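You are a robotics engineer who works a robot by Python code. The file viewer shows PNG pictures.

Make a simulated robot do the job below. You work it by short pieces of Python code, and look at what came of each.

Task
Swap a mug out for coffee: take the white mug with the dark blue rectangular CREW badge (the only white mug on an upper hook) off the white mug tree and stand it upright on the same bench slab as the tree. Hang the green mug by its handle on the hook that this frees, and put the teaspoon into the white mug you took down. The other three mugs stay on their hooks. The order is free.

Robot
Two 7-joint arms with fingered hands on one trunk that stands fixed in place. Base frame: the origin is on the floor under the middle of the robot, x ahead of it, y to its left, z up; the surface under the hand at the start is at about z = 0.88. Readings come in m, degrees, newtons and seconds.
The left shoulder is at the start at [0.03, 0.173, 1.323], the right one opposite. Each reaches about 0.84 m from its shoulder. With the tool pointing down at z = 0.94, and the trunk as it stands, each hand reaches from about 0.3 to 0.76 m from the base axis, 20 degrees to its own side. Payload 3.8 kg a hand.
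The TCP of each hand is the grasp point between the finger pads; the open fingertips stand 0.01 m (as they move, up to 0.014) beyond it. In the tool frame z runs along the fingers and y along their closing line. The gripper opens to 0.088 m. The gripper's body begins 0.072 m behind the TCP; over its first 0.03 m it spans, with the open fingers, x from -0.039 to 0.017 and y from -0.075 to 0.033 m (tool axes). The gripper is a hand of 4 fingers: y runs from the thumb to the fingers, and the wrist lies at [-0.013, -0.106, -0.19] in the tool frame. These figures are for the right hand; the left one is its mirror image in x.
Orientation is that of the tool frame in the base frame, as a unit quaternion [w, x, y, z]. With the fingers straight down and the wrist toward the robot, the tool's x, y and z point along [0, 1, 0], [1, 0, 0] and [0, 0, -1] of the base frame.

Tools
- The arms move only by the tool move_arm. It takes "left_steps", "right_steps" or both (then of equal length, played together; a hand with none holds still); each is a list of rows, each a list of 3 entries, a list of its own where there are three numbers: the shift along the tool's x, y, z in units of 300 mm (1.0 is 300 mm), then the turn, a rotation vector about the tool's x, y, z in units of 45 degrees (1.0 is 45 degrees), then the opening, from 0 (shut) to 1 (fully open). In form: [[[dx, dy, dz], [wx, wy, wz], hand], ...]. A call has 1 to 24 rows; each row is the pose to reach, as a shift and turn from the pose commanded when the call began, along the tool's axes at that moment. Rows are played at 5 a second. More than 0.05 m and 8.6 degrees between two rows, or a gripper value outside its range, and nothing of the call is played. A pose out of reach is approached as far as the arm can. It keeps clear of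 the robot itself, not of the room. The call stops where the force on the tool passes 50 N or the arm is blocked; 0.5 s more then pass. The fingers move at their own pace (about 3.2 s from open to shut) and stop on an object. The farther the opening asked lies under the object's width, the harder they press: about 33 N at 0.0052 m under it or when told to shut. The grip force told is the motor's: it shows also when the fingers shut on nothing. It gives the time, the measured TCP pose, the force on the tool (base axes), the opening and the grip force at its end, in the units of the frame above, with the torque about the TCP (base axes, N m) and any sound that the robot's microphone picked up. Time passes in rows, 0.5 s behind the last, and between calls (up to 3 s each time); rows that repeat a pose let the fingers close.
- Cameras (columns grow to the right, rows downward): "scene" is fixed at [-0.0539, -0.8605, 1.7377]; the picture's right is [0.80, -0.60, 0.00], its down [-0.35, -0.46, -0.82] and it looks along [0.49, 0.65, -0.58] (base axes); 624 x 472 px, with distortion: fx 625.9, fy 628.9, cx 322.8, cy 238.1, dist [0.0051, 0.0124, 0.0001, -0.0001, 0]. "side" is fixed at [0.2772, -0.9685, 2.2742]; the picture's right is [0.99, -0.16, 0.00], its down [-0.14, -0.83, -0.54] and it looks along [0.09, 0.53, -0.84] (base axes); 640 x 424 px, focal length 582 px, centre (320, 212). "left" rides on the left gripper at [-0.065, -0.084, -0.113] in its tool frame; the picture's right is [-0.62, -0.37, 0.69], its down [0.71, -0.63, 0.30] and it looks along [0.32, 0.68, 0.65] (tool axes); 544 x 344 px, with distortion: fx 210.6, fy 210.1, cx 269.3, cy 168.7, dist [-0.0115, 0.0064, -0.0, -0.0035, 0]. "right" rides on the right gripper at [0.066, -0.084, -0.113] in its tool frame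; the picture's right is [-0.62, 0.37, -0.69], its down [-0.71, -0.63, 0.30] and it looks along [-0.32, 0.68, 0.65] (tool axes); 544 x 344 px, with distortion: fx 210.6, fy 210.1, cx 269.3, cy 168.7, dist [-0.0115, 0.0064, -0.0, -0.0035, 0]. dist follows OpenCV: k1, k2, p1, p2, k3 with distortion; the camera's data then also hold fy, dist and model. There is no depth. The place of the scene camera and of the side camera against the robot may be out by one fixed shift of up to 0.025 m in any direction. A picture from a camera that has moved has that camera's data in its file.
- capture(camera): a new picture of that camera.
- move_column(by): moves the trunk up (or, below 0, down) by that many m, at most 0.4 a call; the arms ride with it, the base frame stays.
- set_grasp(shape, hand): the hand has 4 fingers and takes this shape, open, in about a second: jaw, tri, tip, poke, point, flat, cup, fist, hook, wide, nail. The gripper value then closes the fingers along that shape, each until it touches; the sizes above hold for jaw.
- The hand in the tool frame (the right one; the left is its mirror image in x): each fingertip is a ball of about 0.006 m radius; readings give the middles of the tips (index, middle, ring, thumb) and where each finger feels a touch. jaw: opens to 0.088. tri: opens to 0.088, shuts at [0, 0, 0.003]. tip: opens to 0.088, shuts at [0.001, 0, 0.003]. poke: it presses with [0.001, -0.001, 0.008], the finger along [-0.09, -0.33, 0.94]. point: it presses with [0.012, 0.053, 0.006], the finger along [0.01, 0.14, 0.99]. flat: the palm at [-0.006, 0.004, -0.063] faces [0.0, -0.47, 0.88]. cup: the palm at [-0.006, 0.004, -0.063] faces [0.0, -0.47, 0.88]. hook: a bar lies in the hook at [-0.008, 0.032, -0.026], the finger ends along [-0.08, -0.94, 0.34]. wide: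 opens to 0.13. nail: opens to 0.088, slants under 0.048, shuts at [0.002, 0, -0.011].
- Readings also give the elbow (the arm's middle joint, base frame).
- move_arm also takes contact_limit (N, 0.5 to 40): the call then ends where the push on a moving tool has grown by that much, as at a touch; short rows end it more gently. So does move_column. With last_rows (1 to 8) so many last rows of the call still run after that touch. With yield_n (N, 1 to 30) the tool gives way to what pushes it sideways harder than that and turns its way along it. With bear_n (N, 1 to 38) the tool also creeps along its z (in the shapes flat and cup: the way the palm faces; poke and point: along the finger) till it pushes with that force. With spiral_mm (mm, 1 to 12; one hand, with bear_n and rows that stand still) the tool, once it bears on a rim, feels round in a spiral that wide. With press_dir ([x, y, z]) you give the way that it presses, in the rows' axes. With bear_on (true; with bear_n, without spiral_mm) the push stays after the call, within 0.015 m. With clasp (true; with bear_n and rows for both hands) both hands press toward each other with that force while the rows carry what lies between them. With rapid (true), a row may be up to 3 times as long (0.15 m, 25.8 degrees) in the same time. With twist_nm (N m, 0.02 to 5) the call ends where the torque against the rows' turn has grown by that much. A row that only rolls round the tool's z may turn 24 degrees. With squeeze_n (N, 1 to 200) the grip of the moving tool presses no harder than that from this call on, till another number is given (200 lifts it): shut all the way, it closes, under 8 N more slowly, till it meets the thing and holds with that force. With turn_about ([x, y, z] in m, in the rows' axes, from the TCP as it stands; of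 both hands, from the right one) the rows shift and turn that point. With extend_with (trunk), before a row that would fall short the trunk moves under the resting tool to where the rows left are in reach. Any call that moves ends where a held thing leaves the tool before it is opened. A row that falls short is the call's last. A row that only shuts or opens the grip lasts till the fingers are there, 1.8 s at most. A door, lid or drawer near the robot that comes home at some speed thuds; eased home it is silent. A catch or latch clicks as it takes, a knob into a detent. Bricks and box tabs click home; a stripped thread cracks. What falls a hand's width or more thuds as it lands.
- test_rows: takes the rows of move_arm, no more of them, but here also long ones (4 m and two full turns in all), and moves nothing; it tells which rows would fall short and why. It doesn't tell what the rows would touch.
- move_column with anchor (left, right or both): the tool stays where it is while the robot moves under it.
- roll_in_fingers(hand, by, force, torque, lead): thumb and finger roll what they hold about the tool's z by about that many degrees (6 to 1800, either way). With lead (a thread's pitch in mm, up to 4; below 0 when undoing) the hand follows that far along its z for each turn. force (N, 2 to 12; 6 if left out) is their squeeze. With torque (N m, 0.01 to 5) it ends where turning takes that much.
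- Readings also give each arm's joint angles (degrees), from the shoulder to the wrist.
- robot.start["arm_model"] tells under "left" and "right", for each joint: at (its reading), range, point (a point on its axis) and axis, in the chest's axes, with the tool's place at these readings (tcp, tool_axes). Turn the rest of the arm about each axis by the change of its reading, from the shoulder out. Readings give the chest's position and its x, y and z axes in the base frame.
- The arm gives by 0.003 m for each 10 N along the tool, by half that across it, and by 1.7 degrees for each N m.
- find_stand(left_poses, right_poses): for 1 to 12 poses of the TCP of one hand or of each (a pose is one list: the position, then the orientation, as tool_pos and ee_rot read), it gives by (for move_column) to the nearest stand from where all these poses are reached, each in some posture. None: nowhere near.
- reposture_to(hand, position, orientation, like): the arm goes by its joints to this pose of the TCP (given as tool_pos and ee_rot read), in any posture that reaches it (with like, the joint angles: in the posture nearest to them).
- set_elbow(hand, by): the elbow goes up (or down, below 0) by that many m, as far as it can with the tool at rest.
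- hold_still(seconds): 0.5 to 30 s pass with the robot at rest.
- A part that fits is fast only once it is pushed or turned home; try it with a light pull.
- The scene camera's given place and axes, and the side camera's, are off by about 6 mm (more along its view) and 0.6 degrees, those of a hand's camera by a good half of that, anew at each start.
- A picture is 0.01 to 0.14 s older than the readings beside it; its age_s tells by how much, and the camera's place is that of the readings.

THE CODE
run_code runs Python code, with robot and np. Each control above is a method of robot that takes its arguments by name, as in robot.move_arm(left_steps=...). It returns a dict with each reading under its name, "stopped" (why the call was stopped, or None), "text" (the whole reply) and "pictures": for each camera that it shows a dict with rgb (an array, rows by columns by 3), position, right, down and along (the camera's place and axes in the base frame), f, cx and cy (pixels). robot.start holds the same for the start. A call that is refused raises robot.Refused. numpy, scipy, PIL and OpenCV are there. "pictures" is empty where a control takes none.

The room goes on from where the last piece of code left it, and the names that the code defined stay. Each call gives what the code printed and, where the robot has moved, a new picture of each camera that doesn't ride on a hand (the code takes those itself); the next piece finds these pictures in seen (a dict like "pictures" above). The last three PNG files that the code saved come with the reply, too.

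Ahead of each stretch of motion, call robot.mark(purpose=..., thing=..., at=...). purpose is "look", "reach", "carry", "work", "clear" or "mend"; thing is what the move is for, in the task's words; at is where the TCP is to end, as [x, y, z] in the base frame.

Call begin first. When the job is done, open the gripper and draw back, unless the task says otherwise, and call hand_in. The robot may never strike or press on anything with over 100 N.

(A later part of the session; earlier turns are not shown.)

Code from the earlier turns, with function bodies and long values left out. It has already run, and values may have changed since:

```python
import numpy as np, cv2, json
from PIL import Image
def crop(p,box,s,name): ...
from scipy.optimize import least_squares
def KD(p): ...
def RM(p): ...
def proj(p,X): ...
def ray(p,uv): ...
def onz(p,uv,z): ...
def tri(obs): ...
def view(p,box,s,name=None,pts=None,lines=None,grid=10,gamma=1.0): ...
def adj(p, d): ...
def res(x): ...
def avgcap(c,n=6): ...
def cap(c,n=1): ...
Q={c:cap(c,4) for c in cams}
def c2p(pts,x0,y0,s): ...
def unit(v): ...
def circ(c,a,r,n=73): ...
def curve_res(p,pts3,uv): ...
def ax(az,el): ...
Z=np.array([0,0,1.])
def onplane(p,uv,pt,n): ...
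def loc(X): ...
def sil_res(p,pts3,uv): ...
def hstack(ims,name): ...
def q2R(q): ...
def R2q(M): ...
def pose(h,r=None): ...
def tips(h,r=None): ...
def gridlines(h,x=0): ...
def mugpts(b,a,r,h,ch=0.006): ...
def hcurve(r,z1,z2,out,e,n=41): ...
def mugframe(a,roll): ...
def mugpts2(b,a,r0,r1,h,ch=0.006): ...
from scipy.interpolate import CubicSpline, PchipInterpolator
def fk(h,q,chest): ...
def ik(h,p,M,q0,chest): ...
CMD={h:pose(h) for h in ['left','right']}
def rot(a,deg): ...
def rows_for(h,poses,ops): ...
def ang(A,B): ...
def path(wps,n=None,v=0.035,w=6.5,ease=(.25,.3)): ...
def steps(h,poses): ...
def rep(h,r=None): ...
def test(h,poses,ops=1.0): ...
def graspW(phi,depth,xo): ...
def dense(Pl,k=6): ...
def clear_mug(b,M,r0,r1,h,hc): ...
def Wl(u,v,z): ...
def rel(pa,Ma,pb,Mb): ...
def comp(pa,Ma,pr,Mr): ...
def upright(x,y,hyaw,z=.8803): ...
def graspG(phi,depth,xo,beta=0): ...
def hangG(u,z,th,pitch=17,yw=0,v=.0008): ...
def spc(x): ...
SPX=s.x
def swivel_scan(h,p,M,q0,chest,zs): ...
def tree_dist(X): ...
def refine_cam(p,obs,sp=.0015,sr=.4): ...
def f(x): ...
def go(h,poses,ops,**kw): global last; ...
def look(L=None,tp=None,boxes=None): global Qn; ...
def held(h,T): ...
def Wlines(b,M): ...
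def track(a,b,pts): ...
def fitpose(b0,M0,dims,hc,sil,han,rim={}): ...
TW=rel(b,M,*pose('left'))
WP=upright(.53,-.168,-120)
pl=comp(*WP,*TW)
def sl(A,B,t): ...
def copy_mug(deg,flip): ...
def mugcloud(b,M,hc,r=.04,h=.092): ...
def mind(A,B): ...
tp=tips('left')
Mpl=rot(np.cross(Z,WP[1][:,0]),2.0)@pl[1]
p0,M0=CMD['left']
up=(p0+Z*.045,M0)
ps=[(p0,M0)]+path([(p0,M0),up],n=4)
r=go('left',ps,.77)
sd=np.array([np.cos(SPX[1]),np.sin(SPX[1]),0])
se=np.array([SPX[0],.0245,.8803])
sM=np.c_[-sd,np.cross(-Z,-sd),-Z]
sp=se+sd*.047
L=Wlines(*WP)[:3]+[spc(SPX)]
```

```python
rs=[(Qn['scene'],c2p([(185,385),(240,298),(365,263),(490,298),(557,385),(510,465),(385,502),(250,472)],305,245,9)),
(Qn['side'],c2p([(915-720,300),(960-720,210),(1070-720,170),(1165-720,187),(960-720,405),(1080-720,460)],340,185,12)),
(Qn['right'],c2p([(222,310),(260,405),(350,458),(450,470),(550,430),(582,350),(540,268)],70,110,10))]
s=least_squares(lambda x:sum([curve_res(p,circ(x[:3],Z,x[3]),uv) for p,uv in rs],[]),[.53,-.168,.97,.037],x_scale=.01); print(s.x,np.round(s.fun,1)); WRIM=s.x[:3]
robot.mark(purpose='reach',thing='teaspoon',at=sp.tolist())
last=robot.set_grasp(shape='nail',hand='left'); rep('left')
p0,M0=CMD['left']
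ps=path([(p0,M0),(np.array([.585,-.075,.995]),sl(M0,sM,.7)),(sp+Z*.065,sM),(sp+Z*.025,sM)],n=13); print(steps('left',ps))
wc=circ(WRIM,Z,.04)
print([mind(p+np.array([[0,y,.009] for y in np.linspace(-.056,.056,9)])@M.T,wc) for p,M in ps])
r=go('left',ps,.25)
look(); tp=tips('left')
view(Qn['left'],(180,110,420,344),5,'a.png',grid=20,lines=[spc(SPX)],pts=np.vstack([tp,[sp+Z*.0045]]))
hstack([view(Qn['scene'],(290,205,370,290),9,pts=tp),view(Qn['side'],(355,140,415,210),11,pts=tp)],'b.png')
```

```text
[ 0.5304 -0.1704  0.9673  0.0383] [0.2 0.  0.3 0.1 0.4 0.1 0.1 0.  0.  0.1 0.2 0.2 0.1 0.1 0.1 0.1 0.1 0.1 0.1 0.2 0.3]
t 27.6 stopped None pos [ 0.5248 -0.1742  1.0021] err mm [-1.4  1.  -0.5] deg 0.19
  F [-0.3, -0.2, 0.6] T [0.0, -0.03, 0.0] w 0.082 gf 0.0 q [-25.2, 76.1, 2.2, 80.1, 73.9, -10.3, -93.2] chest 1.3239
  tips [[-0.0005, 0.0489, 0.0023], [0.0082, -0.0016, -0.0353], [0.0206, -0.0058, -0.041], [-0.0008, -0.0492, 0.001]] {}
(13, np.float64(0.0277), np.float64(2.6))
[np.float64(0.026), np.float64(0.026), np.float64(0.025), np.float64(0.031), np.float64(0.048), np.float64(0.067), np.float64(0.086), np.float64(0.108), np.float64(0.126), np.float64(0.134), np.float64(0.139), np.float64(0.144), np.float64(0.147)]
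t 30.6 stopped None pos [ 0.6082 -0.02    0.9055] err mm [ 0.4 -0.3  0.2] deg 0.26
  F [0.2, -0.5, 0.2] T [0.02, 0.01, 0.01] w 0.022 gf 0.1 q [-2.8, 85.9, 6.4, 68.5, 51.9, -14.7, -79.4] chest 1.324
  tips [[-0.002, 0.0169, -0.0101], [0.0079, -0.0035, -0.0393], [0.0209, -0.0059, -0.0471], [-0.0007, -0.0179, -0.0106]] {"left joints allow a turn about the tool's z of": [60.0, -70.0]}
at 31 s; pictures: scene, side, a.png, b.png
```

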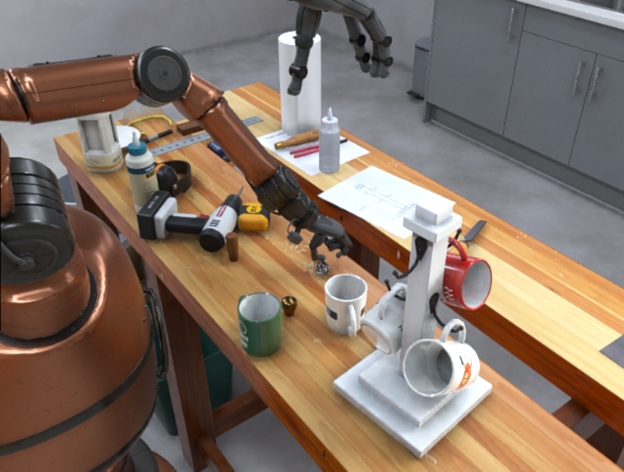

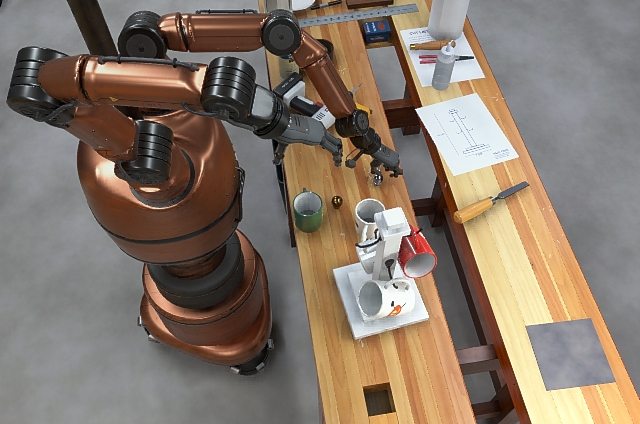

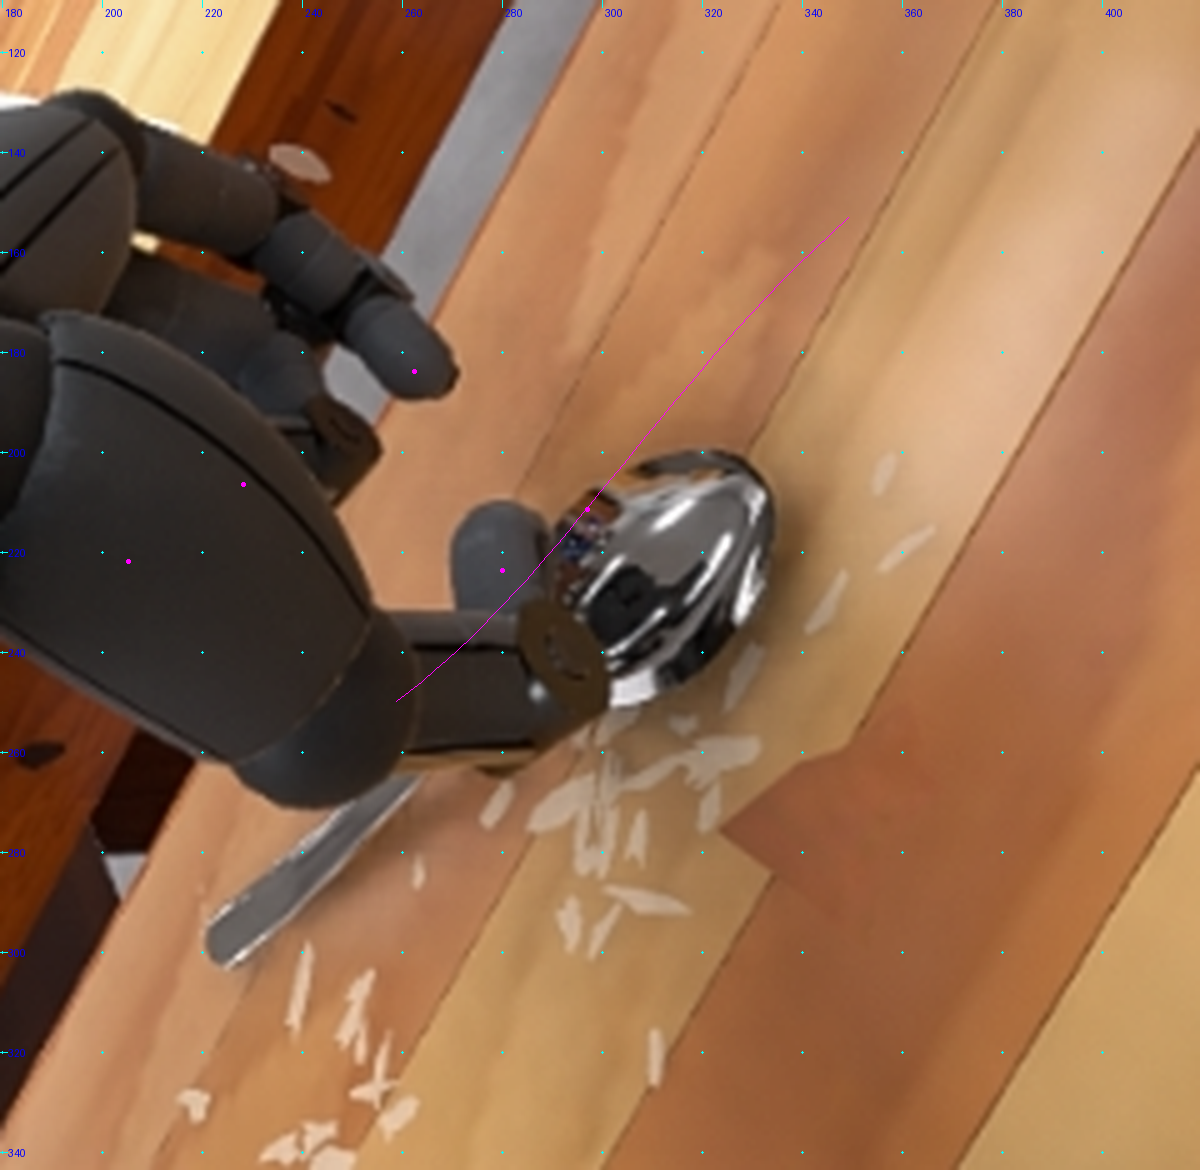

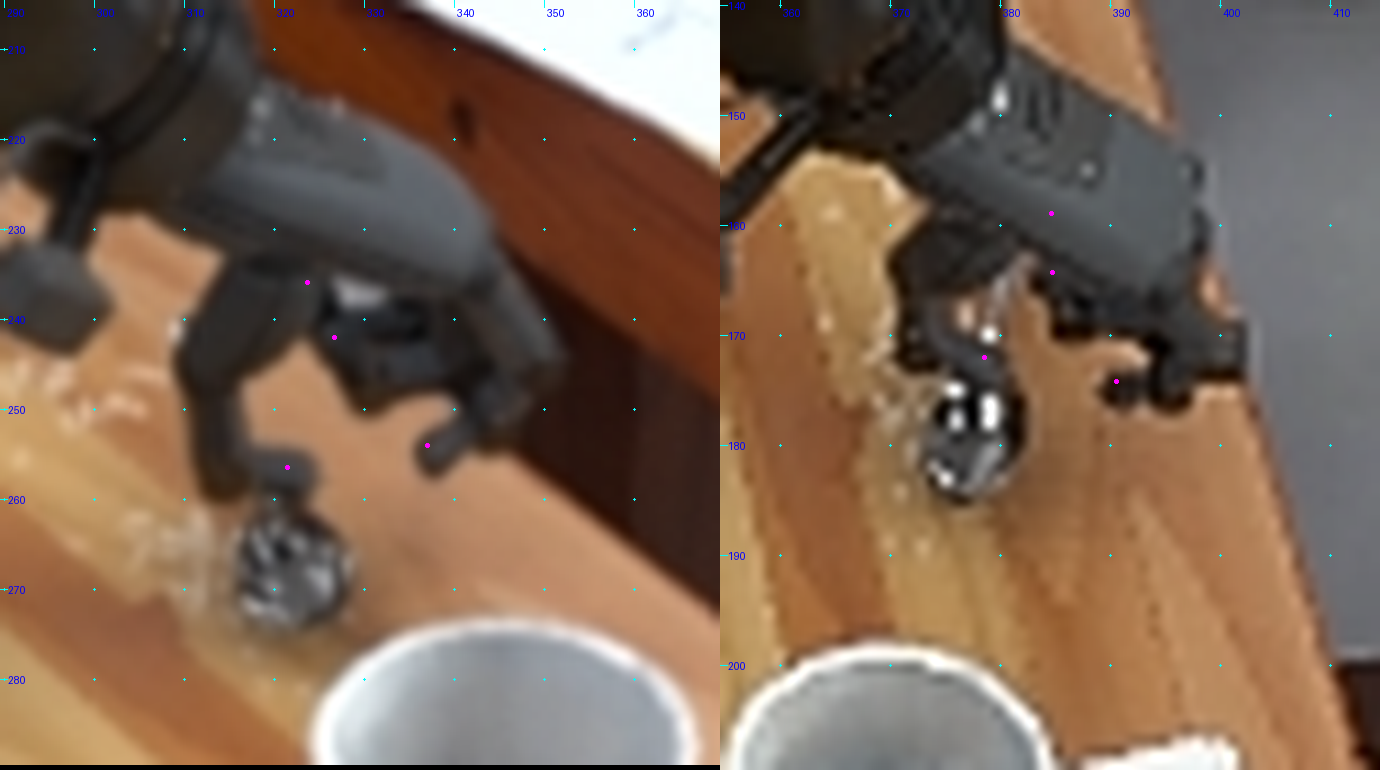

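```python
print(r['text'][-500:])
Qb=Qn; look()
print('still moving?',track(Qb['left'],Qn['left'],[(224,298),(325,205)]))
e=onz(Qn['left'],(222.6,300),.883); t=onz(Qn['left'],(330.5,201.5),.891); print(e,t,np.linalg.norm(e-t),np.degrees(np.arctan2(*(t-e)[[1,0]])))
print(onz(Qn['scene'],c2p([(305,628)],290,205,9)[0],.891),onz(Qn['side'],c2p([(965-720,505)],355,140,11)[0],.891))
print(onz(Qn['left'],c2p([(370,805)],180,110,5)[0],.885))
# texture point for the hand camera's offset
tx=tri([(Q['scene'],c2p([(680,295)],220,235,8)[0]),(Q['right'],c2p([(345,610)],0,0,6)[0]),(Q['left'],c2p([(210,586)],344,130,6)[0])]); print(tx, onz(Qn['left'],c2p([(775,876)],180,110,5)[0],.8803))
d=np.abs(Qn['scene']['rgb'].astype(int)-Q['scene']['rgb']).sum(2); Image.fromarray(np.clip(d*2,0,255).astype(np.uint8)).resize((1248,944)).save('a.png')
view(Qn['right'],(0,0,200,210),5,'b.png')
```

```text
width: 0.0875
right_grip_force: 0.0
right_shape: jaw
right_fingertips: [[0.0056, 0.049, 0.0023], [-0.009, 0.0504, 0.0035], [-0.0224, 0.0504, -0.0001], [0.0003, -0.0504, 0.0009]]
right_joint angles: [10.4, -18.8, -5.3, 100.2, -8.6, 57.6, -20.9]
right_elbow: [-0.0368, -0.2717, 1.622]
left joints allow a turn about the tool's z of: [60.0, -70.0]
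trunk travel left (down, up): [-0.33, 0.26]
chest position: [-0.001, -0.0001, 1.324]
chest axes: [[1.0, 0.0, -0.0003], [0.0, 1.0, 0.0], [0.0003, 0.0, 1.0]]
still moving? [[ 0.2643 -0.2494]
 [ 0.0397  0.0067]]
[0.6349 0.0879 0.883 ] [ 0.5831 -0.0401  0.891 ] 0.13834501619324385 -112.02310459509488
[ 0.5767 -0.0405  0.891 ] [ 0.5816 -0.0426  0.891 ]
[0.6179 0.0421 0.885 ]
(array([0.5588, 0.0024, 0.8804]), [array([ 0.3, -0.1]), array([-0.2,  0.1]), array([0. , 0.2])]) [0.5594 0.0038 0.8803]
at 31 s; pictures: a.png, b.png
```

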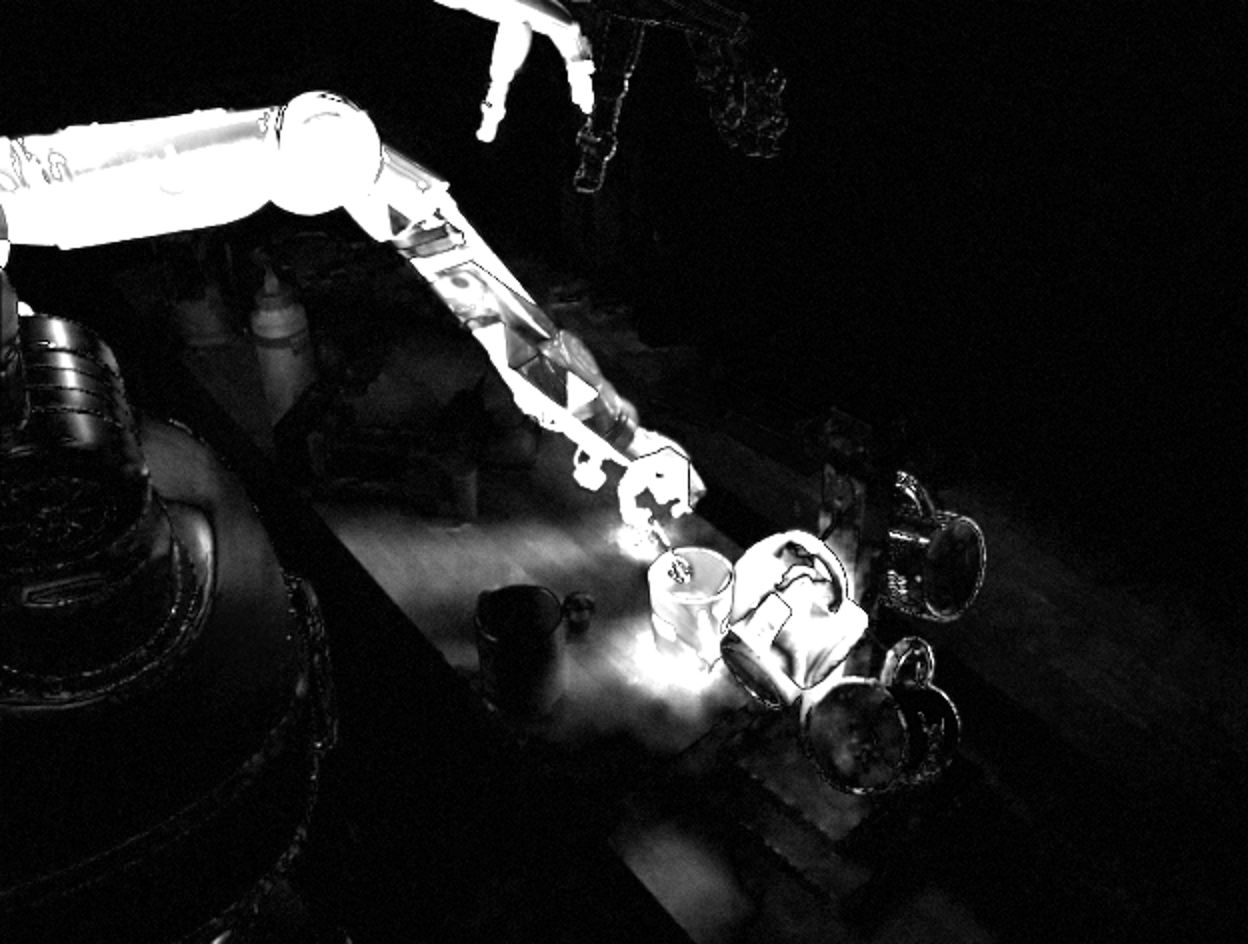

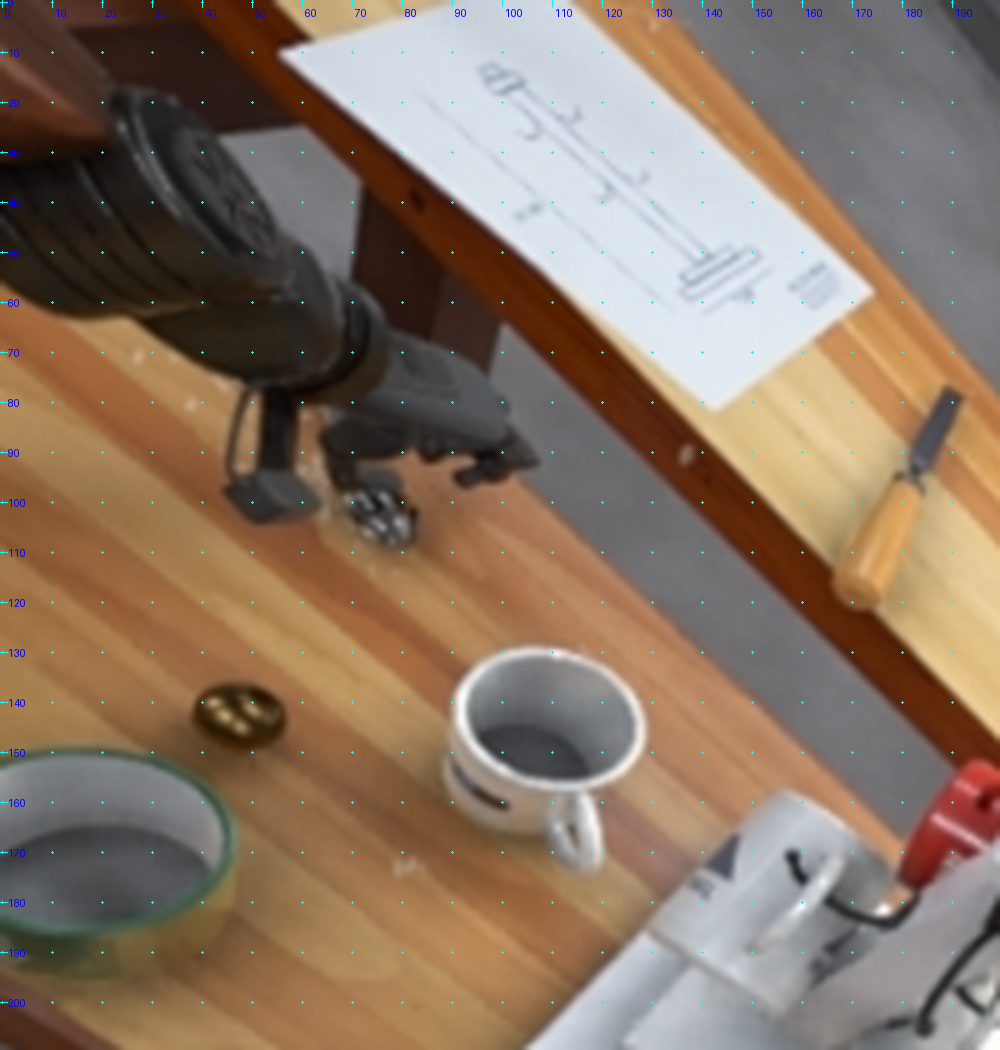

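```python
a=np.radians(-112.5); sd=np.array([np.cos(a),np.sin(a),0]); se=np.array([.6350,.0865,.8803])
sM=np.c_[-sd,np.cross(-Z,-sd),-Z]; sp=se+sd*.047; print(sp)
def spline3(se,sd):
    s_=np.linspace(0,.1,21); return se*[1,1,0]+np.outer(s_,sd)+np.outer(CubicSpline([0,.033,.066,.1],SPX[2:6])(s_),Z)
robot.mark(purpose='reach',thing='teaspoon',at=sp.tolist())
p0,M0=CMD['left']
ps=path([(p0,M0),(sp+sd*.012+Z*.021,sM),(sp+Z*.009,sM)],n=6); print(steps('left',ps))
r=go('left',ps,.25)
look(); tp=tips('left')
view(Qn['left'],(200,100,420,300),5,'a.png',grid=20,lines=[spline3(se,sd)],pts=np.vstack([tp,[sp+Z*.0045]]))
hstack([view(Qn['scene'],(275,195,355,285),9,pts=tp),view(Qn['right'],(20,40,100,120),9,pts=tp)],'b.png')
```

```text
[0.617  0.0431 0.8803]
(6, np.float64(0.0159), np.float64(1.0))
t 32.2 stopped None pos [0.618  0.0434 0.8889] err mm [ 1.   0.3 -0.4] deg 0.18
  F [0.3, -0.7, -0.2] T [0.03, -0.02, -0.02] w 0.022 gf 0.1 q [5.8, 85.6, 7.6, 66.9, 44.6, -9.4, -82.6] chest 1.3237
  tips [[-0.002, 0.0169, -0.0101], [0.0079, -0.0035, -0.0393], [0.0209, -0.0059, -0.0471], [-0.0007, -0.0179, -0.0106]] {"left joints allow a turn about the tool's z of": [50.0, -80.0]}
at 32 s; pictures: scene, side, a.png, b.png
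```

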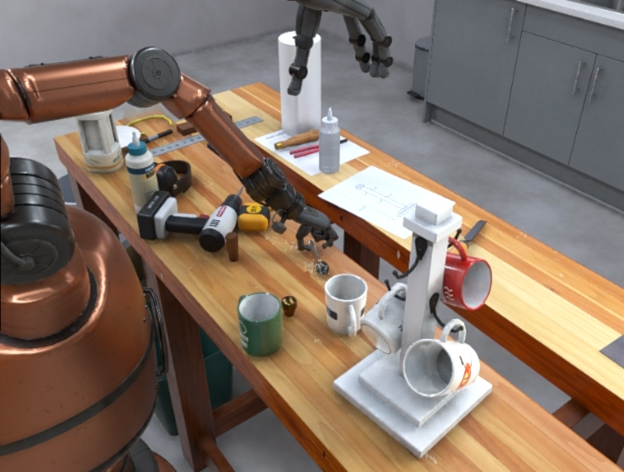

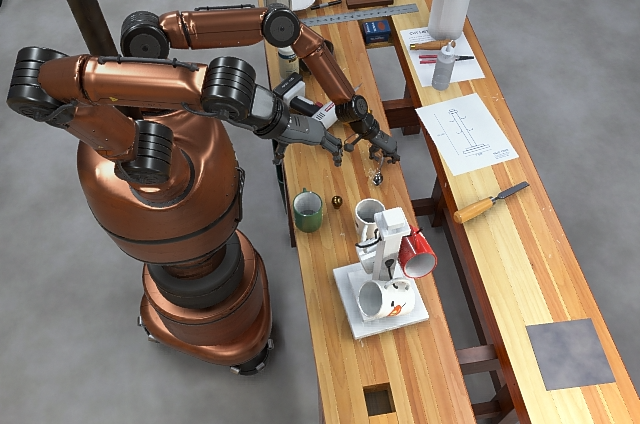

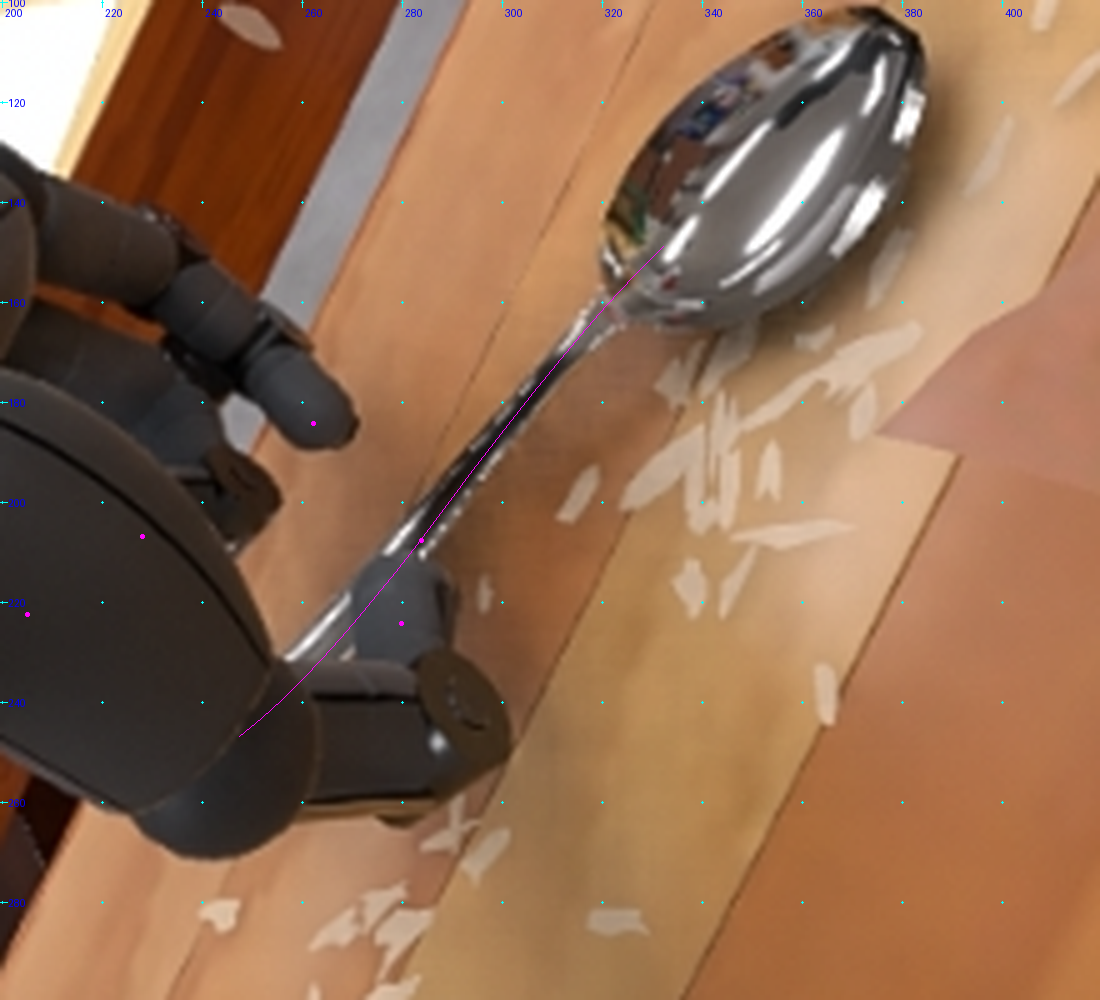

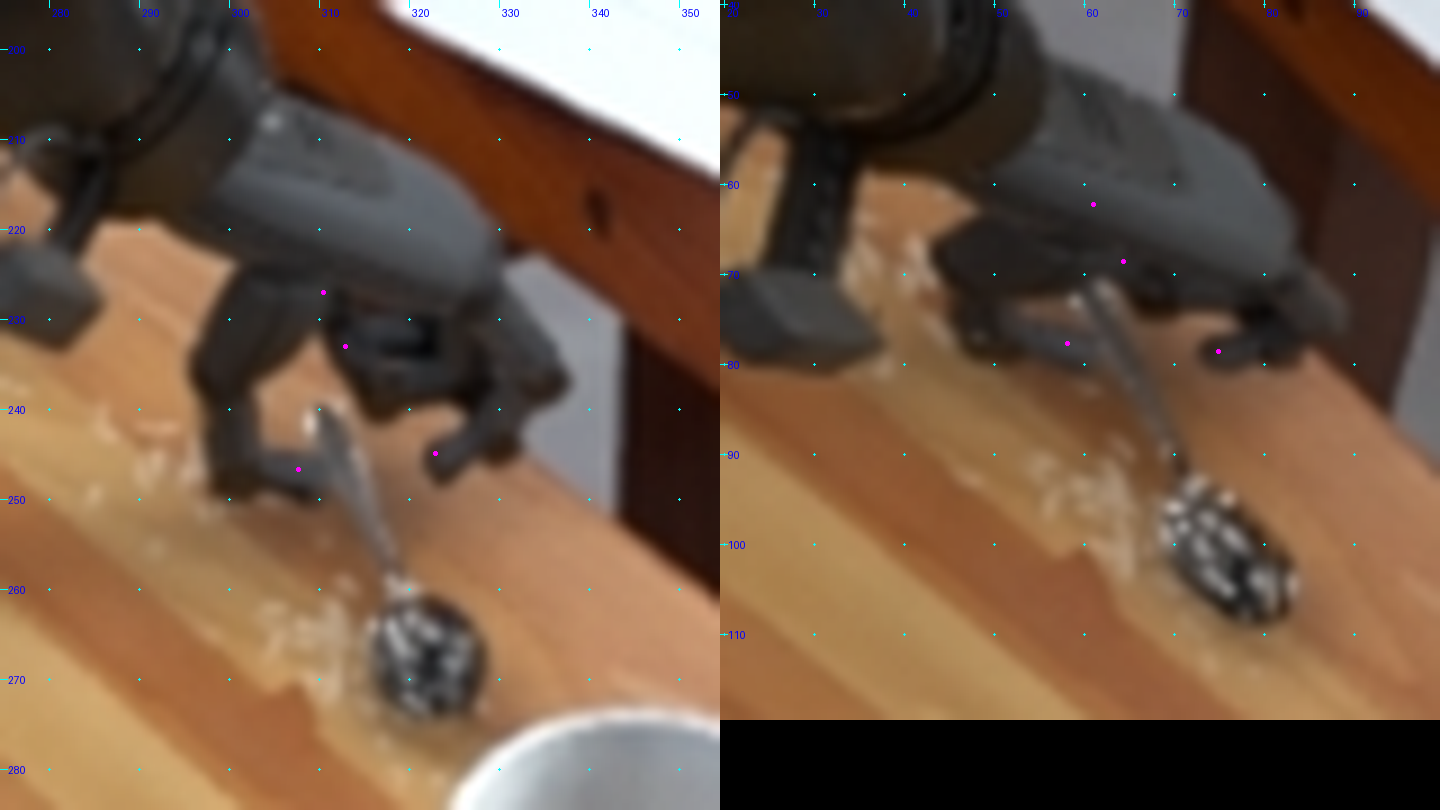

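```python
sp=se+sd*.052
ps=[(sp-sd*.002+Z*.005,sM),(sp+Z*.001,sM)]+[(sp+Z*.0,sM)]*3
r=go('left',ps,.25,bear_n=3)
print(r['text'][-300:])
```

```text
t 33.4 stopped None pos [0.6152 0.039  0.8744] err mm [ 0.1  0.5 -5.9] deg 0.09
  F [-0.1, -0.1, 2.4] T [-0.02, -0.03, -0.04] w 0.0223 gf 0.0 q [6.1, 88.1, 8.1, 64.7, 43.5, -9.7, -82.3] chest 1.3226
  tips [[-0.0021, 0.0177, -0.0109], [0.0079, -0.0035, -0.0393], [0.0209, -0.0059, -0.0471], [-0.0007, -0.0179, -0.0106]] {'left_mean force': [0.09, 0.14, 1.41], 'left_touch': [[-0.0047, 0.0142, -0.0044], None, None, [-0.0007, -0.0147, -0.0047]], 'right_mean force': [-0.27, 0.05, -0.06], "left joints allow a turn about the tool's z of": [50.0, -80.0]}
CMD reset to measured
4, -18.8, -5.3, 100.2, -8.6, 57.6, -20.9]
right_elbow: [-0.0379, -0.2721, 1.6234]
left joints allow a turn about the tool's z of: [50.0, -80.0]
trunk travel left (down, up): [-0.33, 0.26]
chest position: [-0.0014, 0.0001, 1.3226]
chest axes: [[1.0, 0.0, 0.0], [0.0, 1.0, 0.0001], [0.0, -0.0001, 1.0]]
at 33 s; pictures: scene, side
```

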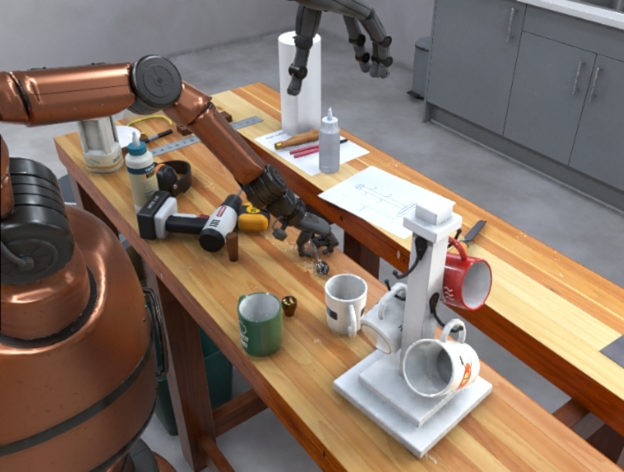

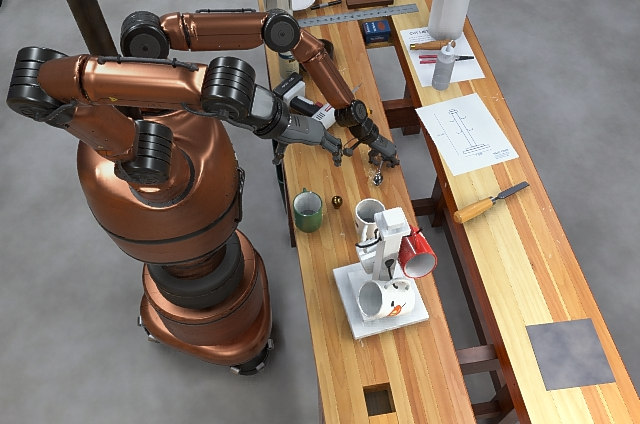

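```python
CMD['left']=(CMD['left'][0],sM)
r=go('left',[CMD['left']]*4,0,bear_n=3,squeeze_n=5)
look(); tp=tips('left')
view(Qn['left'],(200,80,420,300),5,'a.png',grid=20,lines=[spline3(se,sd)],pts=tp)
hstack([view(Qn['scene'],(275,195,355,285),9,pts=tp),view(Qn['right'],(20,40,100,120),9,pts=tp)],'b.png')
```

```text
t 35.6 stopped None pos [0.6146 0.0389 0.8735] err mm [-0.6 -0.1 -0.9] deg 0.09
  F [-0.6, 0.0, 3.6] T [-0.02, 0.03, -0.01] w 0.0002 gf 5.5 q [6.1, 88.3, 8.1, 64.4, 43.5, -9.6, -82.3] chest 1.3226
  tips [[-0.0035, 0.0014, -0.0124], [0.0061, -0.0022, -0.0481], [0.0212, -0.0046, -0.0531], [-0.0017, -0.009, -0.0129]] {'left_mean force': [0.11, -0.26, 2.27], 'left_touch': [[-0.0051, -0.0002, -0.0088], None, None, None], 'right_mean force': [0.08, -0.02, -0.15], "left joints allow a turn about the tool's z of": [50.0, -80.0]}
at 36 s; pictures: scene, side, a.png, b.png
```

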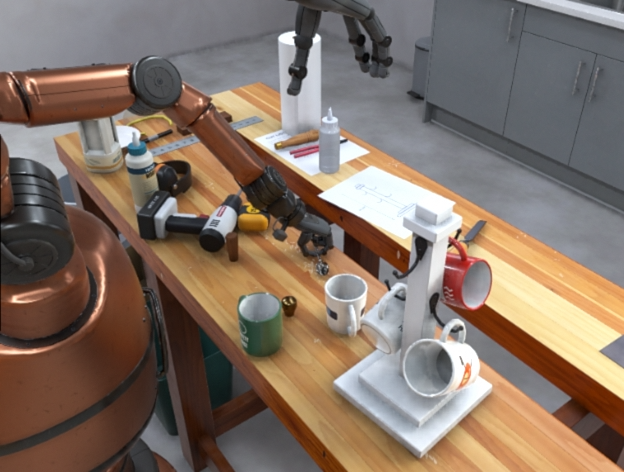

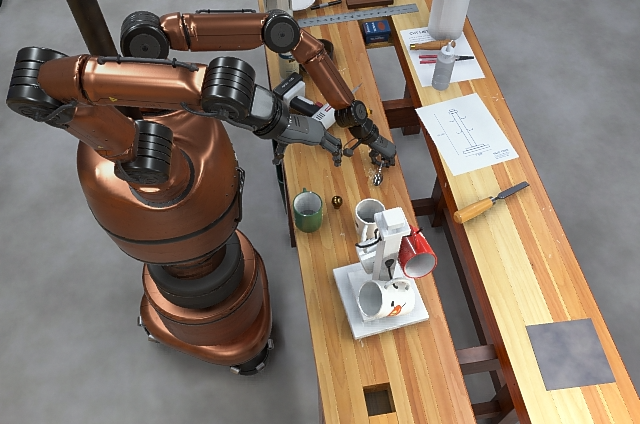

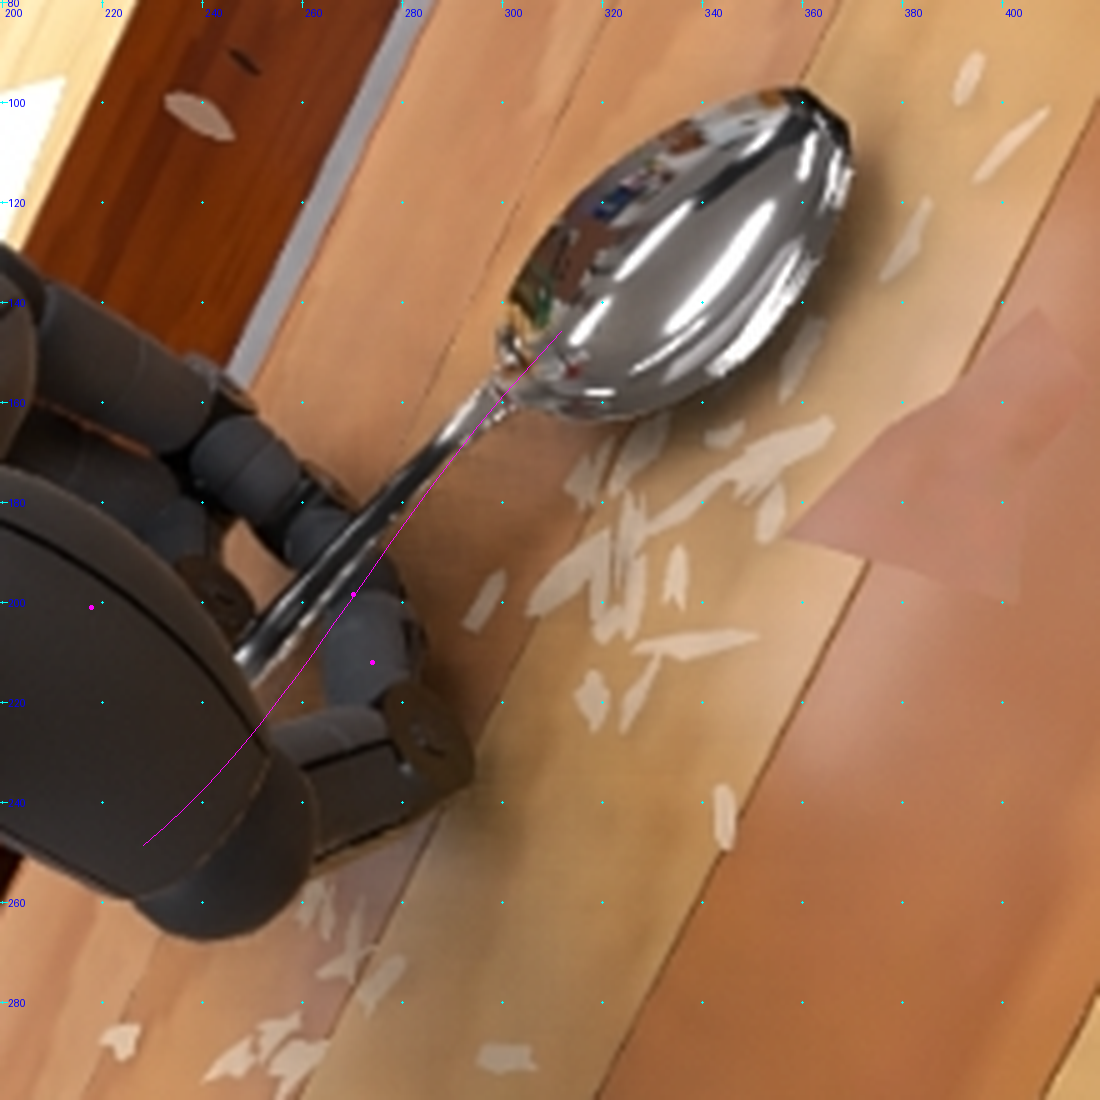

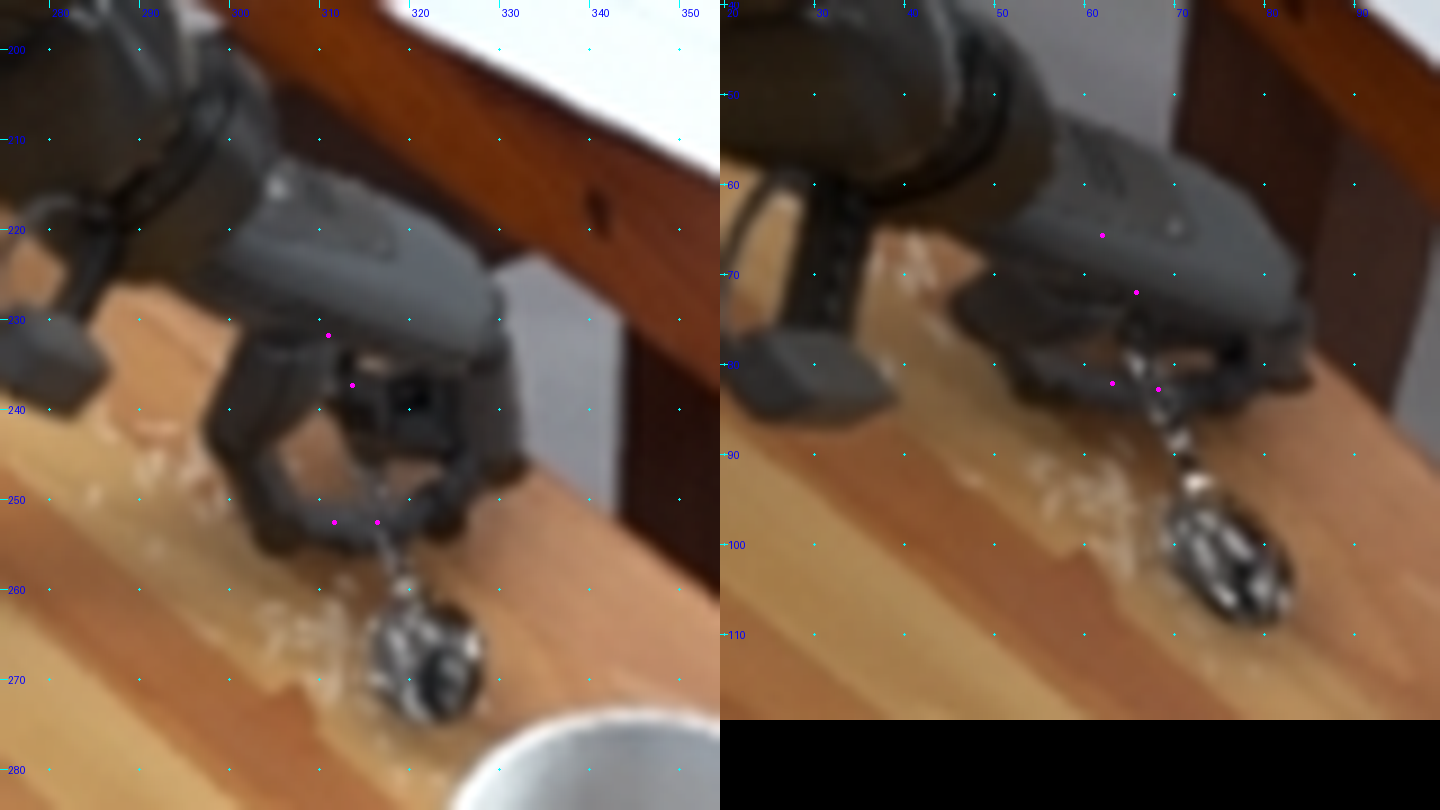

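```python
p0=pose('left')[0]; CMD['left']=(p0,sM)
robot.mark(purpose='mend',thing='teaspoon',at=(p0+Z*.004).tolist())
r=go('left',[(p0+Z*.002,sM),(p0+Z*.003,sM),(p0+Z*.0035,sM),(p0+Z*.004,sM)],[.1,.2,.3,.32])
look(); tp=tips('left')
view(Qn['left'],(200,80,420,300),5,'a.png',grid=20,lines=[spline3(se,sd)],pts=tp)
hstack([view(Qn['scene'],(275,195,355,285),9,pts=tp),view(Qn['right'],(20,40,100,120),9,pts=tp)],'b.png')
```

```text
t 37.3 stopped None pos [0.6141 0.0396 0.8757] err mm [-0.5  0.7 -1.8] deg 0.14
  F [-0.1, 0.2, -0.4] T [0.01, -0.02, -0.01] w 0.0294 gf 0.1 q [6.1, 87.8, 8.2, 65.2, 43.4, -9.9, -82.1] chest 1.3225
  tips [[-0.0011, 0.0199, -0.013], [0.0077, -0.0028, -0.0424], [0.0212, -0.0066, -0.05], [-0.0023, -0.0167, -0.0123]] {"left joints allow a turn about the tool's z of": [50.0, -80.0]}
at 37 s; pictures: scene, side, a.png, b.png
```

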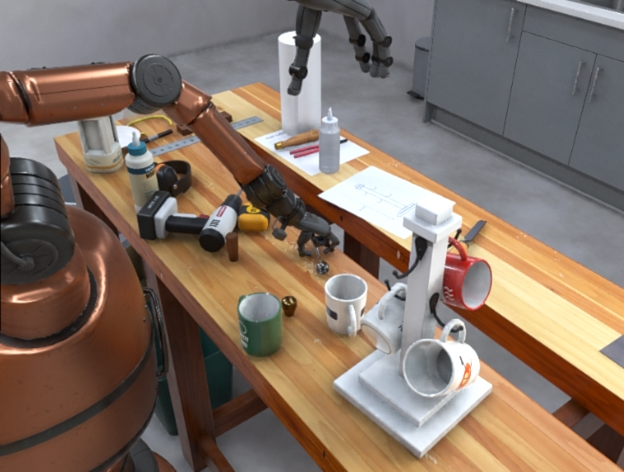

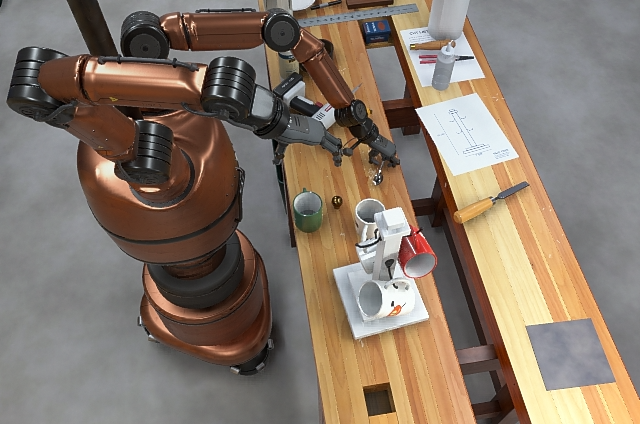

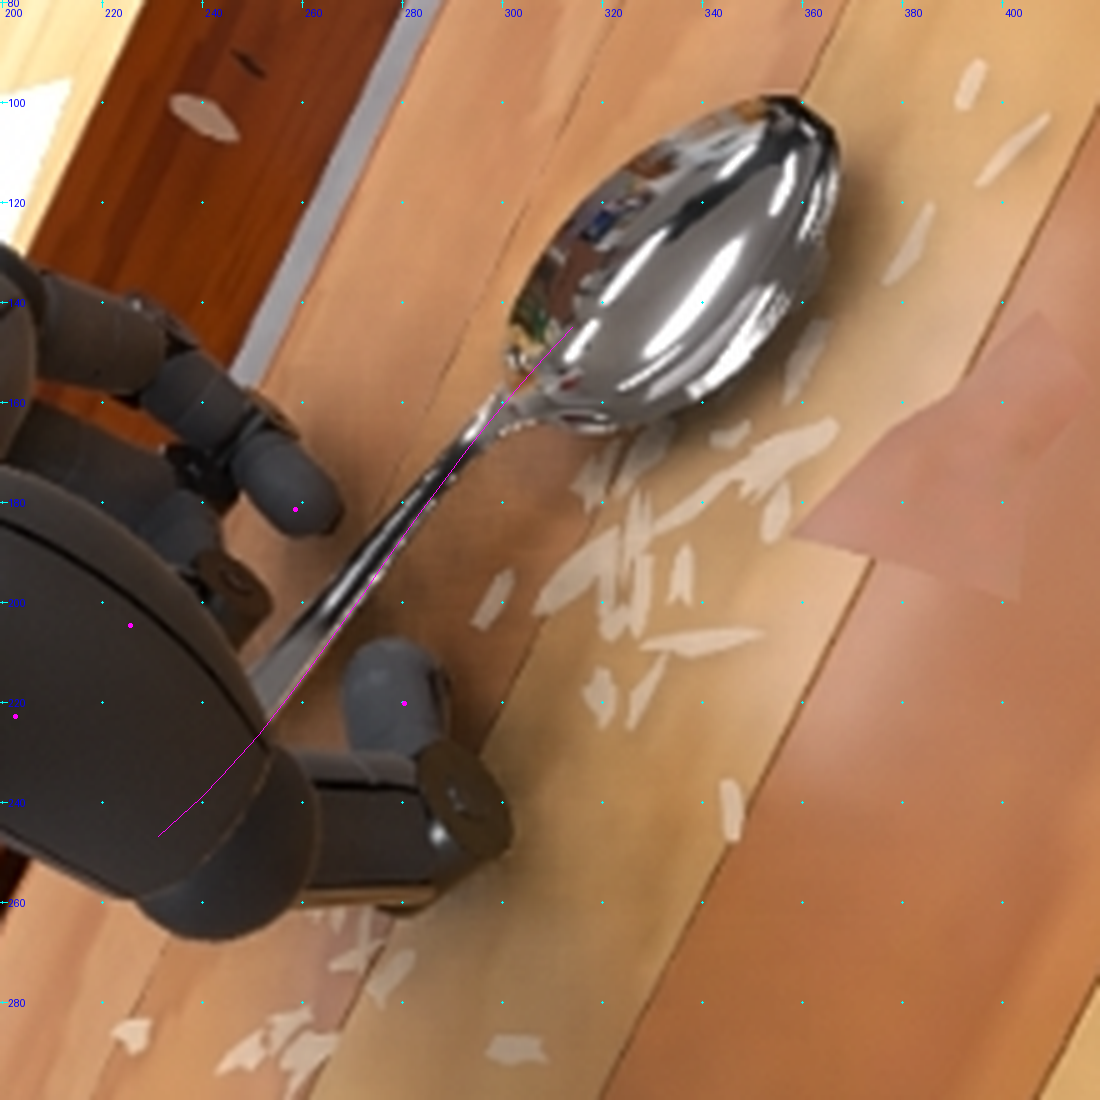

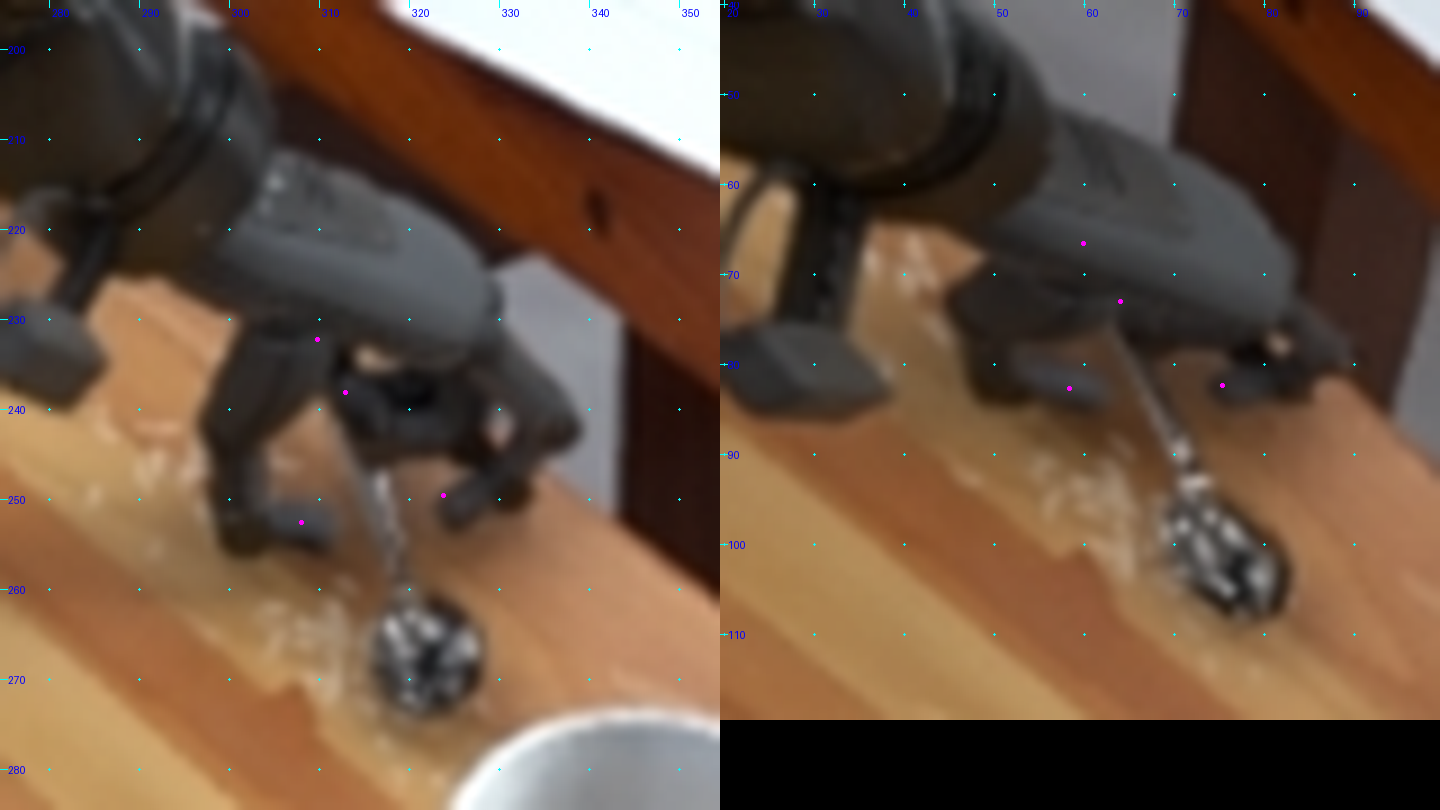

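```python
Qs=Qn
for w in c2p([(275,685),(340,600),(410,510),(470,430),(505,400)],200,80,5):
    X=onplane(Qn['left'],w,se+sM[:,1]*.0007,sM[:,1]); print(round((X-se)@sd,4),X[2].round(4))
sp=se+sd*.058+sM[:,1]*.0007
robot.mark(purpose='mend',thing='teaspoon',at=(sp+Z*.01).tolist())
r=go('left',path([CMD['left'],(sp+Z*.027,sM)],n=3),.4)
last=robot.set_grasp(shape='tri',hand='left'); rep('left')
ps=path([CMD['left'],(sp+Z*.017,sM)],n=10)
r=go('left',ps,.22)
look(); tp=tips('left'); print(tp)
view(Qn['left'],(200,80,420,300),5,'a.png',grid=20,lines=[spline3(se,sd)],pts=tp)
hstack([view(Qn['scene'],(275,195,355,285),9,pts=tp),view(Qn['right'],(20,40,100,120),9,pts=tp)],'b.png')
```

```text
0.0347 0.8862
0.0521 0.8883
0.0689 0.8902
0.0824 0.892
0.088 0.891
t 38.4 stopped None pos [0.6148 0.0332 0.9051] err mm [ 1.3  0.6 -2.2] deg 0.14
  F [0.5, -1.4, -0.4] T [-0.01, -0.03, -0.01] w 0.0343 gf 0.1 q [4.0, 83.0, 7.3, 70.4, 45.0, -10.7, -80.9] chest 1.3225
  tips [[-0.0005, 0.0225, -0.0102], [0.0075, -0.003, -0.0393], [0.0213, -0.006, -0.046], [-0.0015, -0.0247, -0.011]] {"left joints allow a turn about the tool's z of": [50.0, -90.0]}
t 39.3 stopped None pos [0.6145 0.0331 0.9066] err mm [ 1.   0.5 -0.7] deg 0.14
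  F [-0.7, 0.1, -0.6] T [-0.01, -0.01, 0.0] w 0.0794 gf 0.1 q [3.9, 83.0, 7.2, 70.3, 45.1, -10.6, -80.9] chest 1.3225
  tips [[-0.0067, 0.0478, 0.0033], [0.008, 0.0442, 0.0028], [0.0213, -0.006, -0.046], [-0.001, -0.0486, 0.0017]] {}
t 42.6 stopped None pos [0.615  0.0331 0.8965] err mm [ 1.5  0.5 -0.8] deg 0.14
  F [-0.1, -0.4, -0.7] T [0.01, -0.04, 0.02] w 0.0178 gf 0.0 q [4.2, 84.6, 7.2, 68.6, 44.6, -10.3, -80.8] chest 1.3225
  tips [[-0.0067, 0.0145, 0.0041], [0.0073, 0.0144, 0.0023], [0.0221, -0.005, -0.046], [-0.0001, -0.0171, 0.0023]] {"left joints allow a turn about the tool's z of": [50.0, -80.0]}
[[0.6258 0.0213 0.8924]
 [0.6311 0.0343 0.8942]
 [0.6189 0.0555 0.9425]
 [0.5992 0.0396 0.8942]]
at 43 s; pictures: scene, side, a.png, b.png
```

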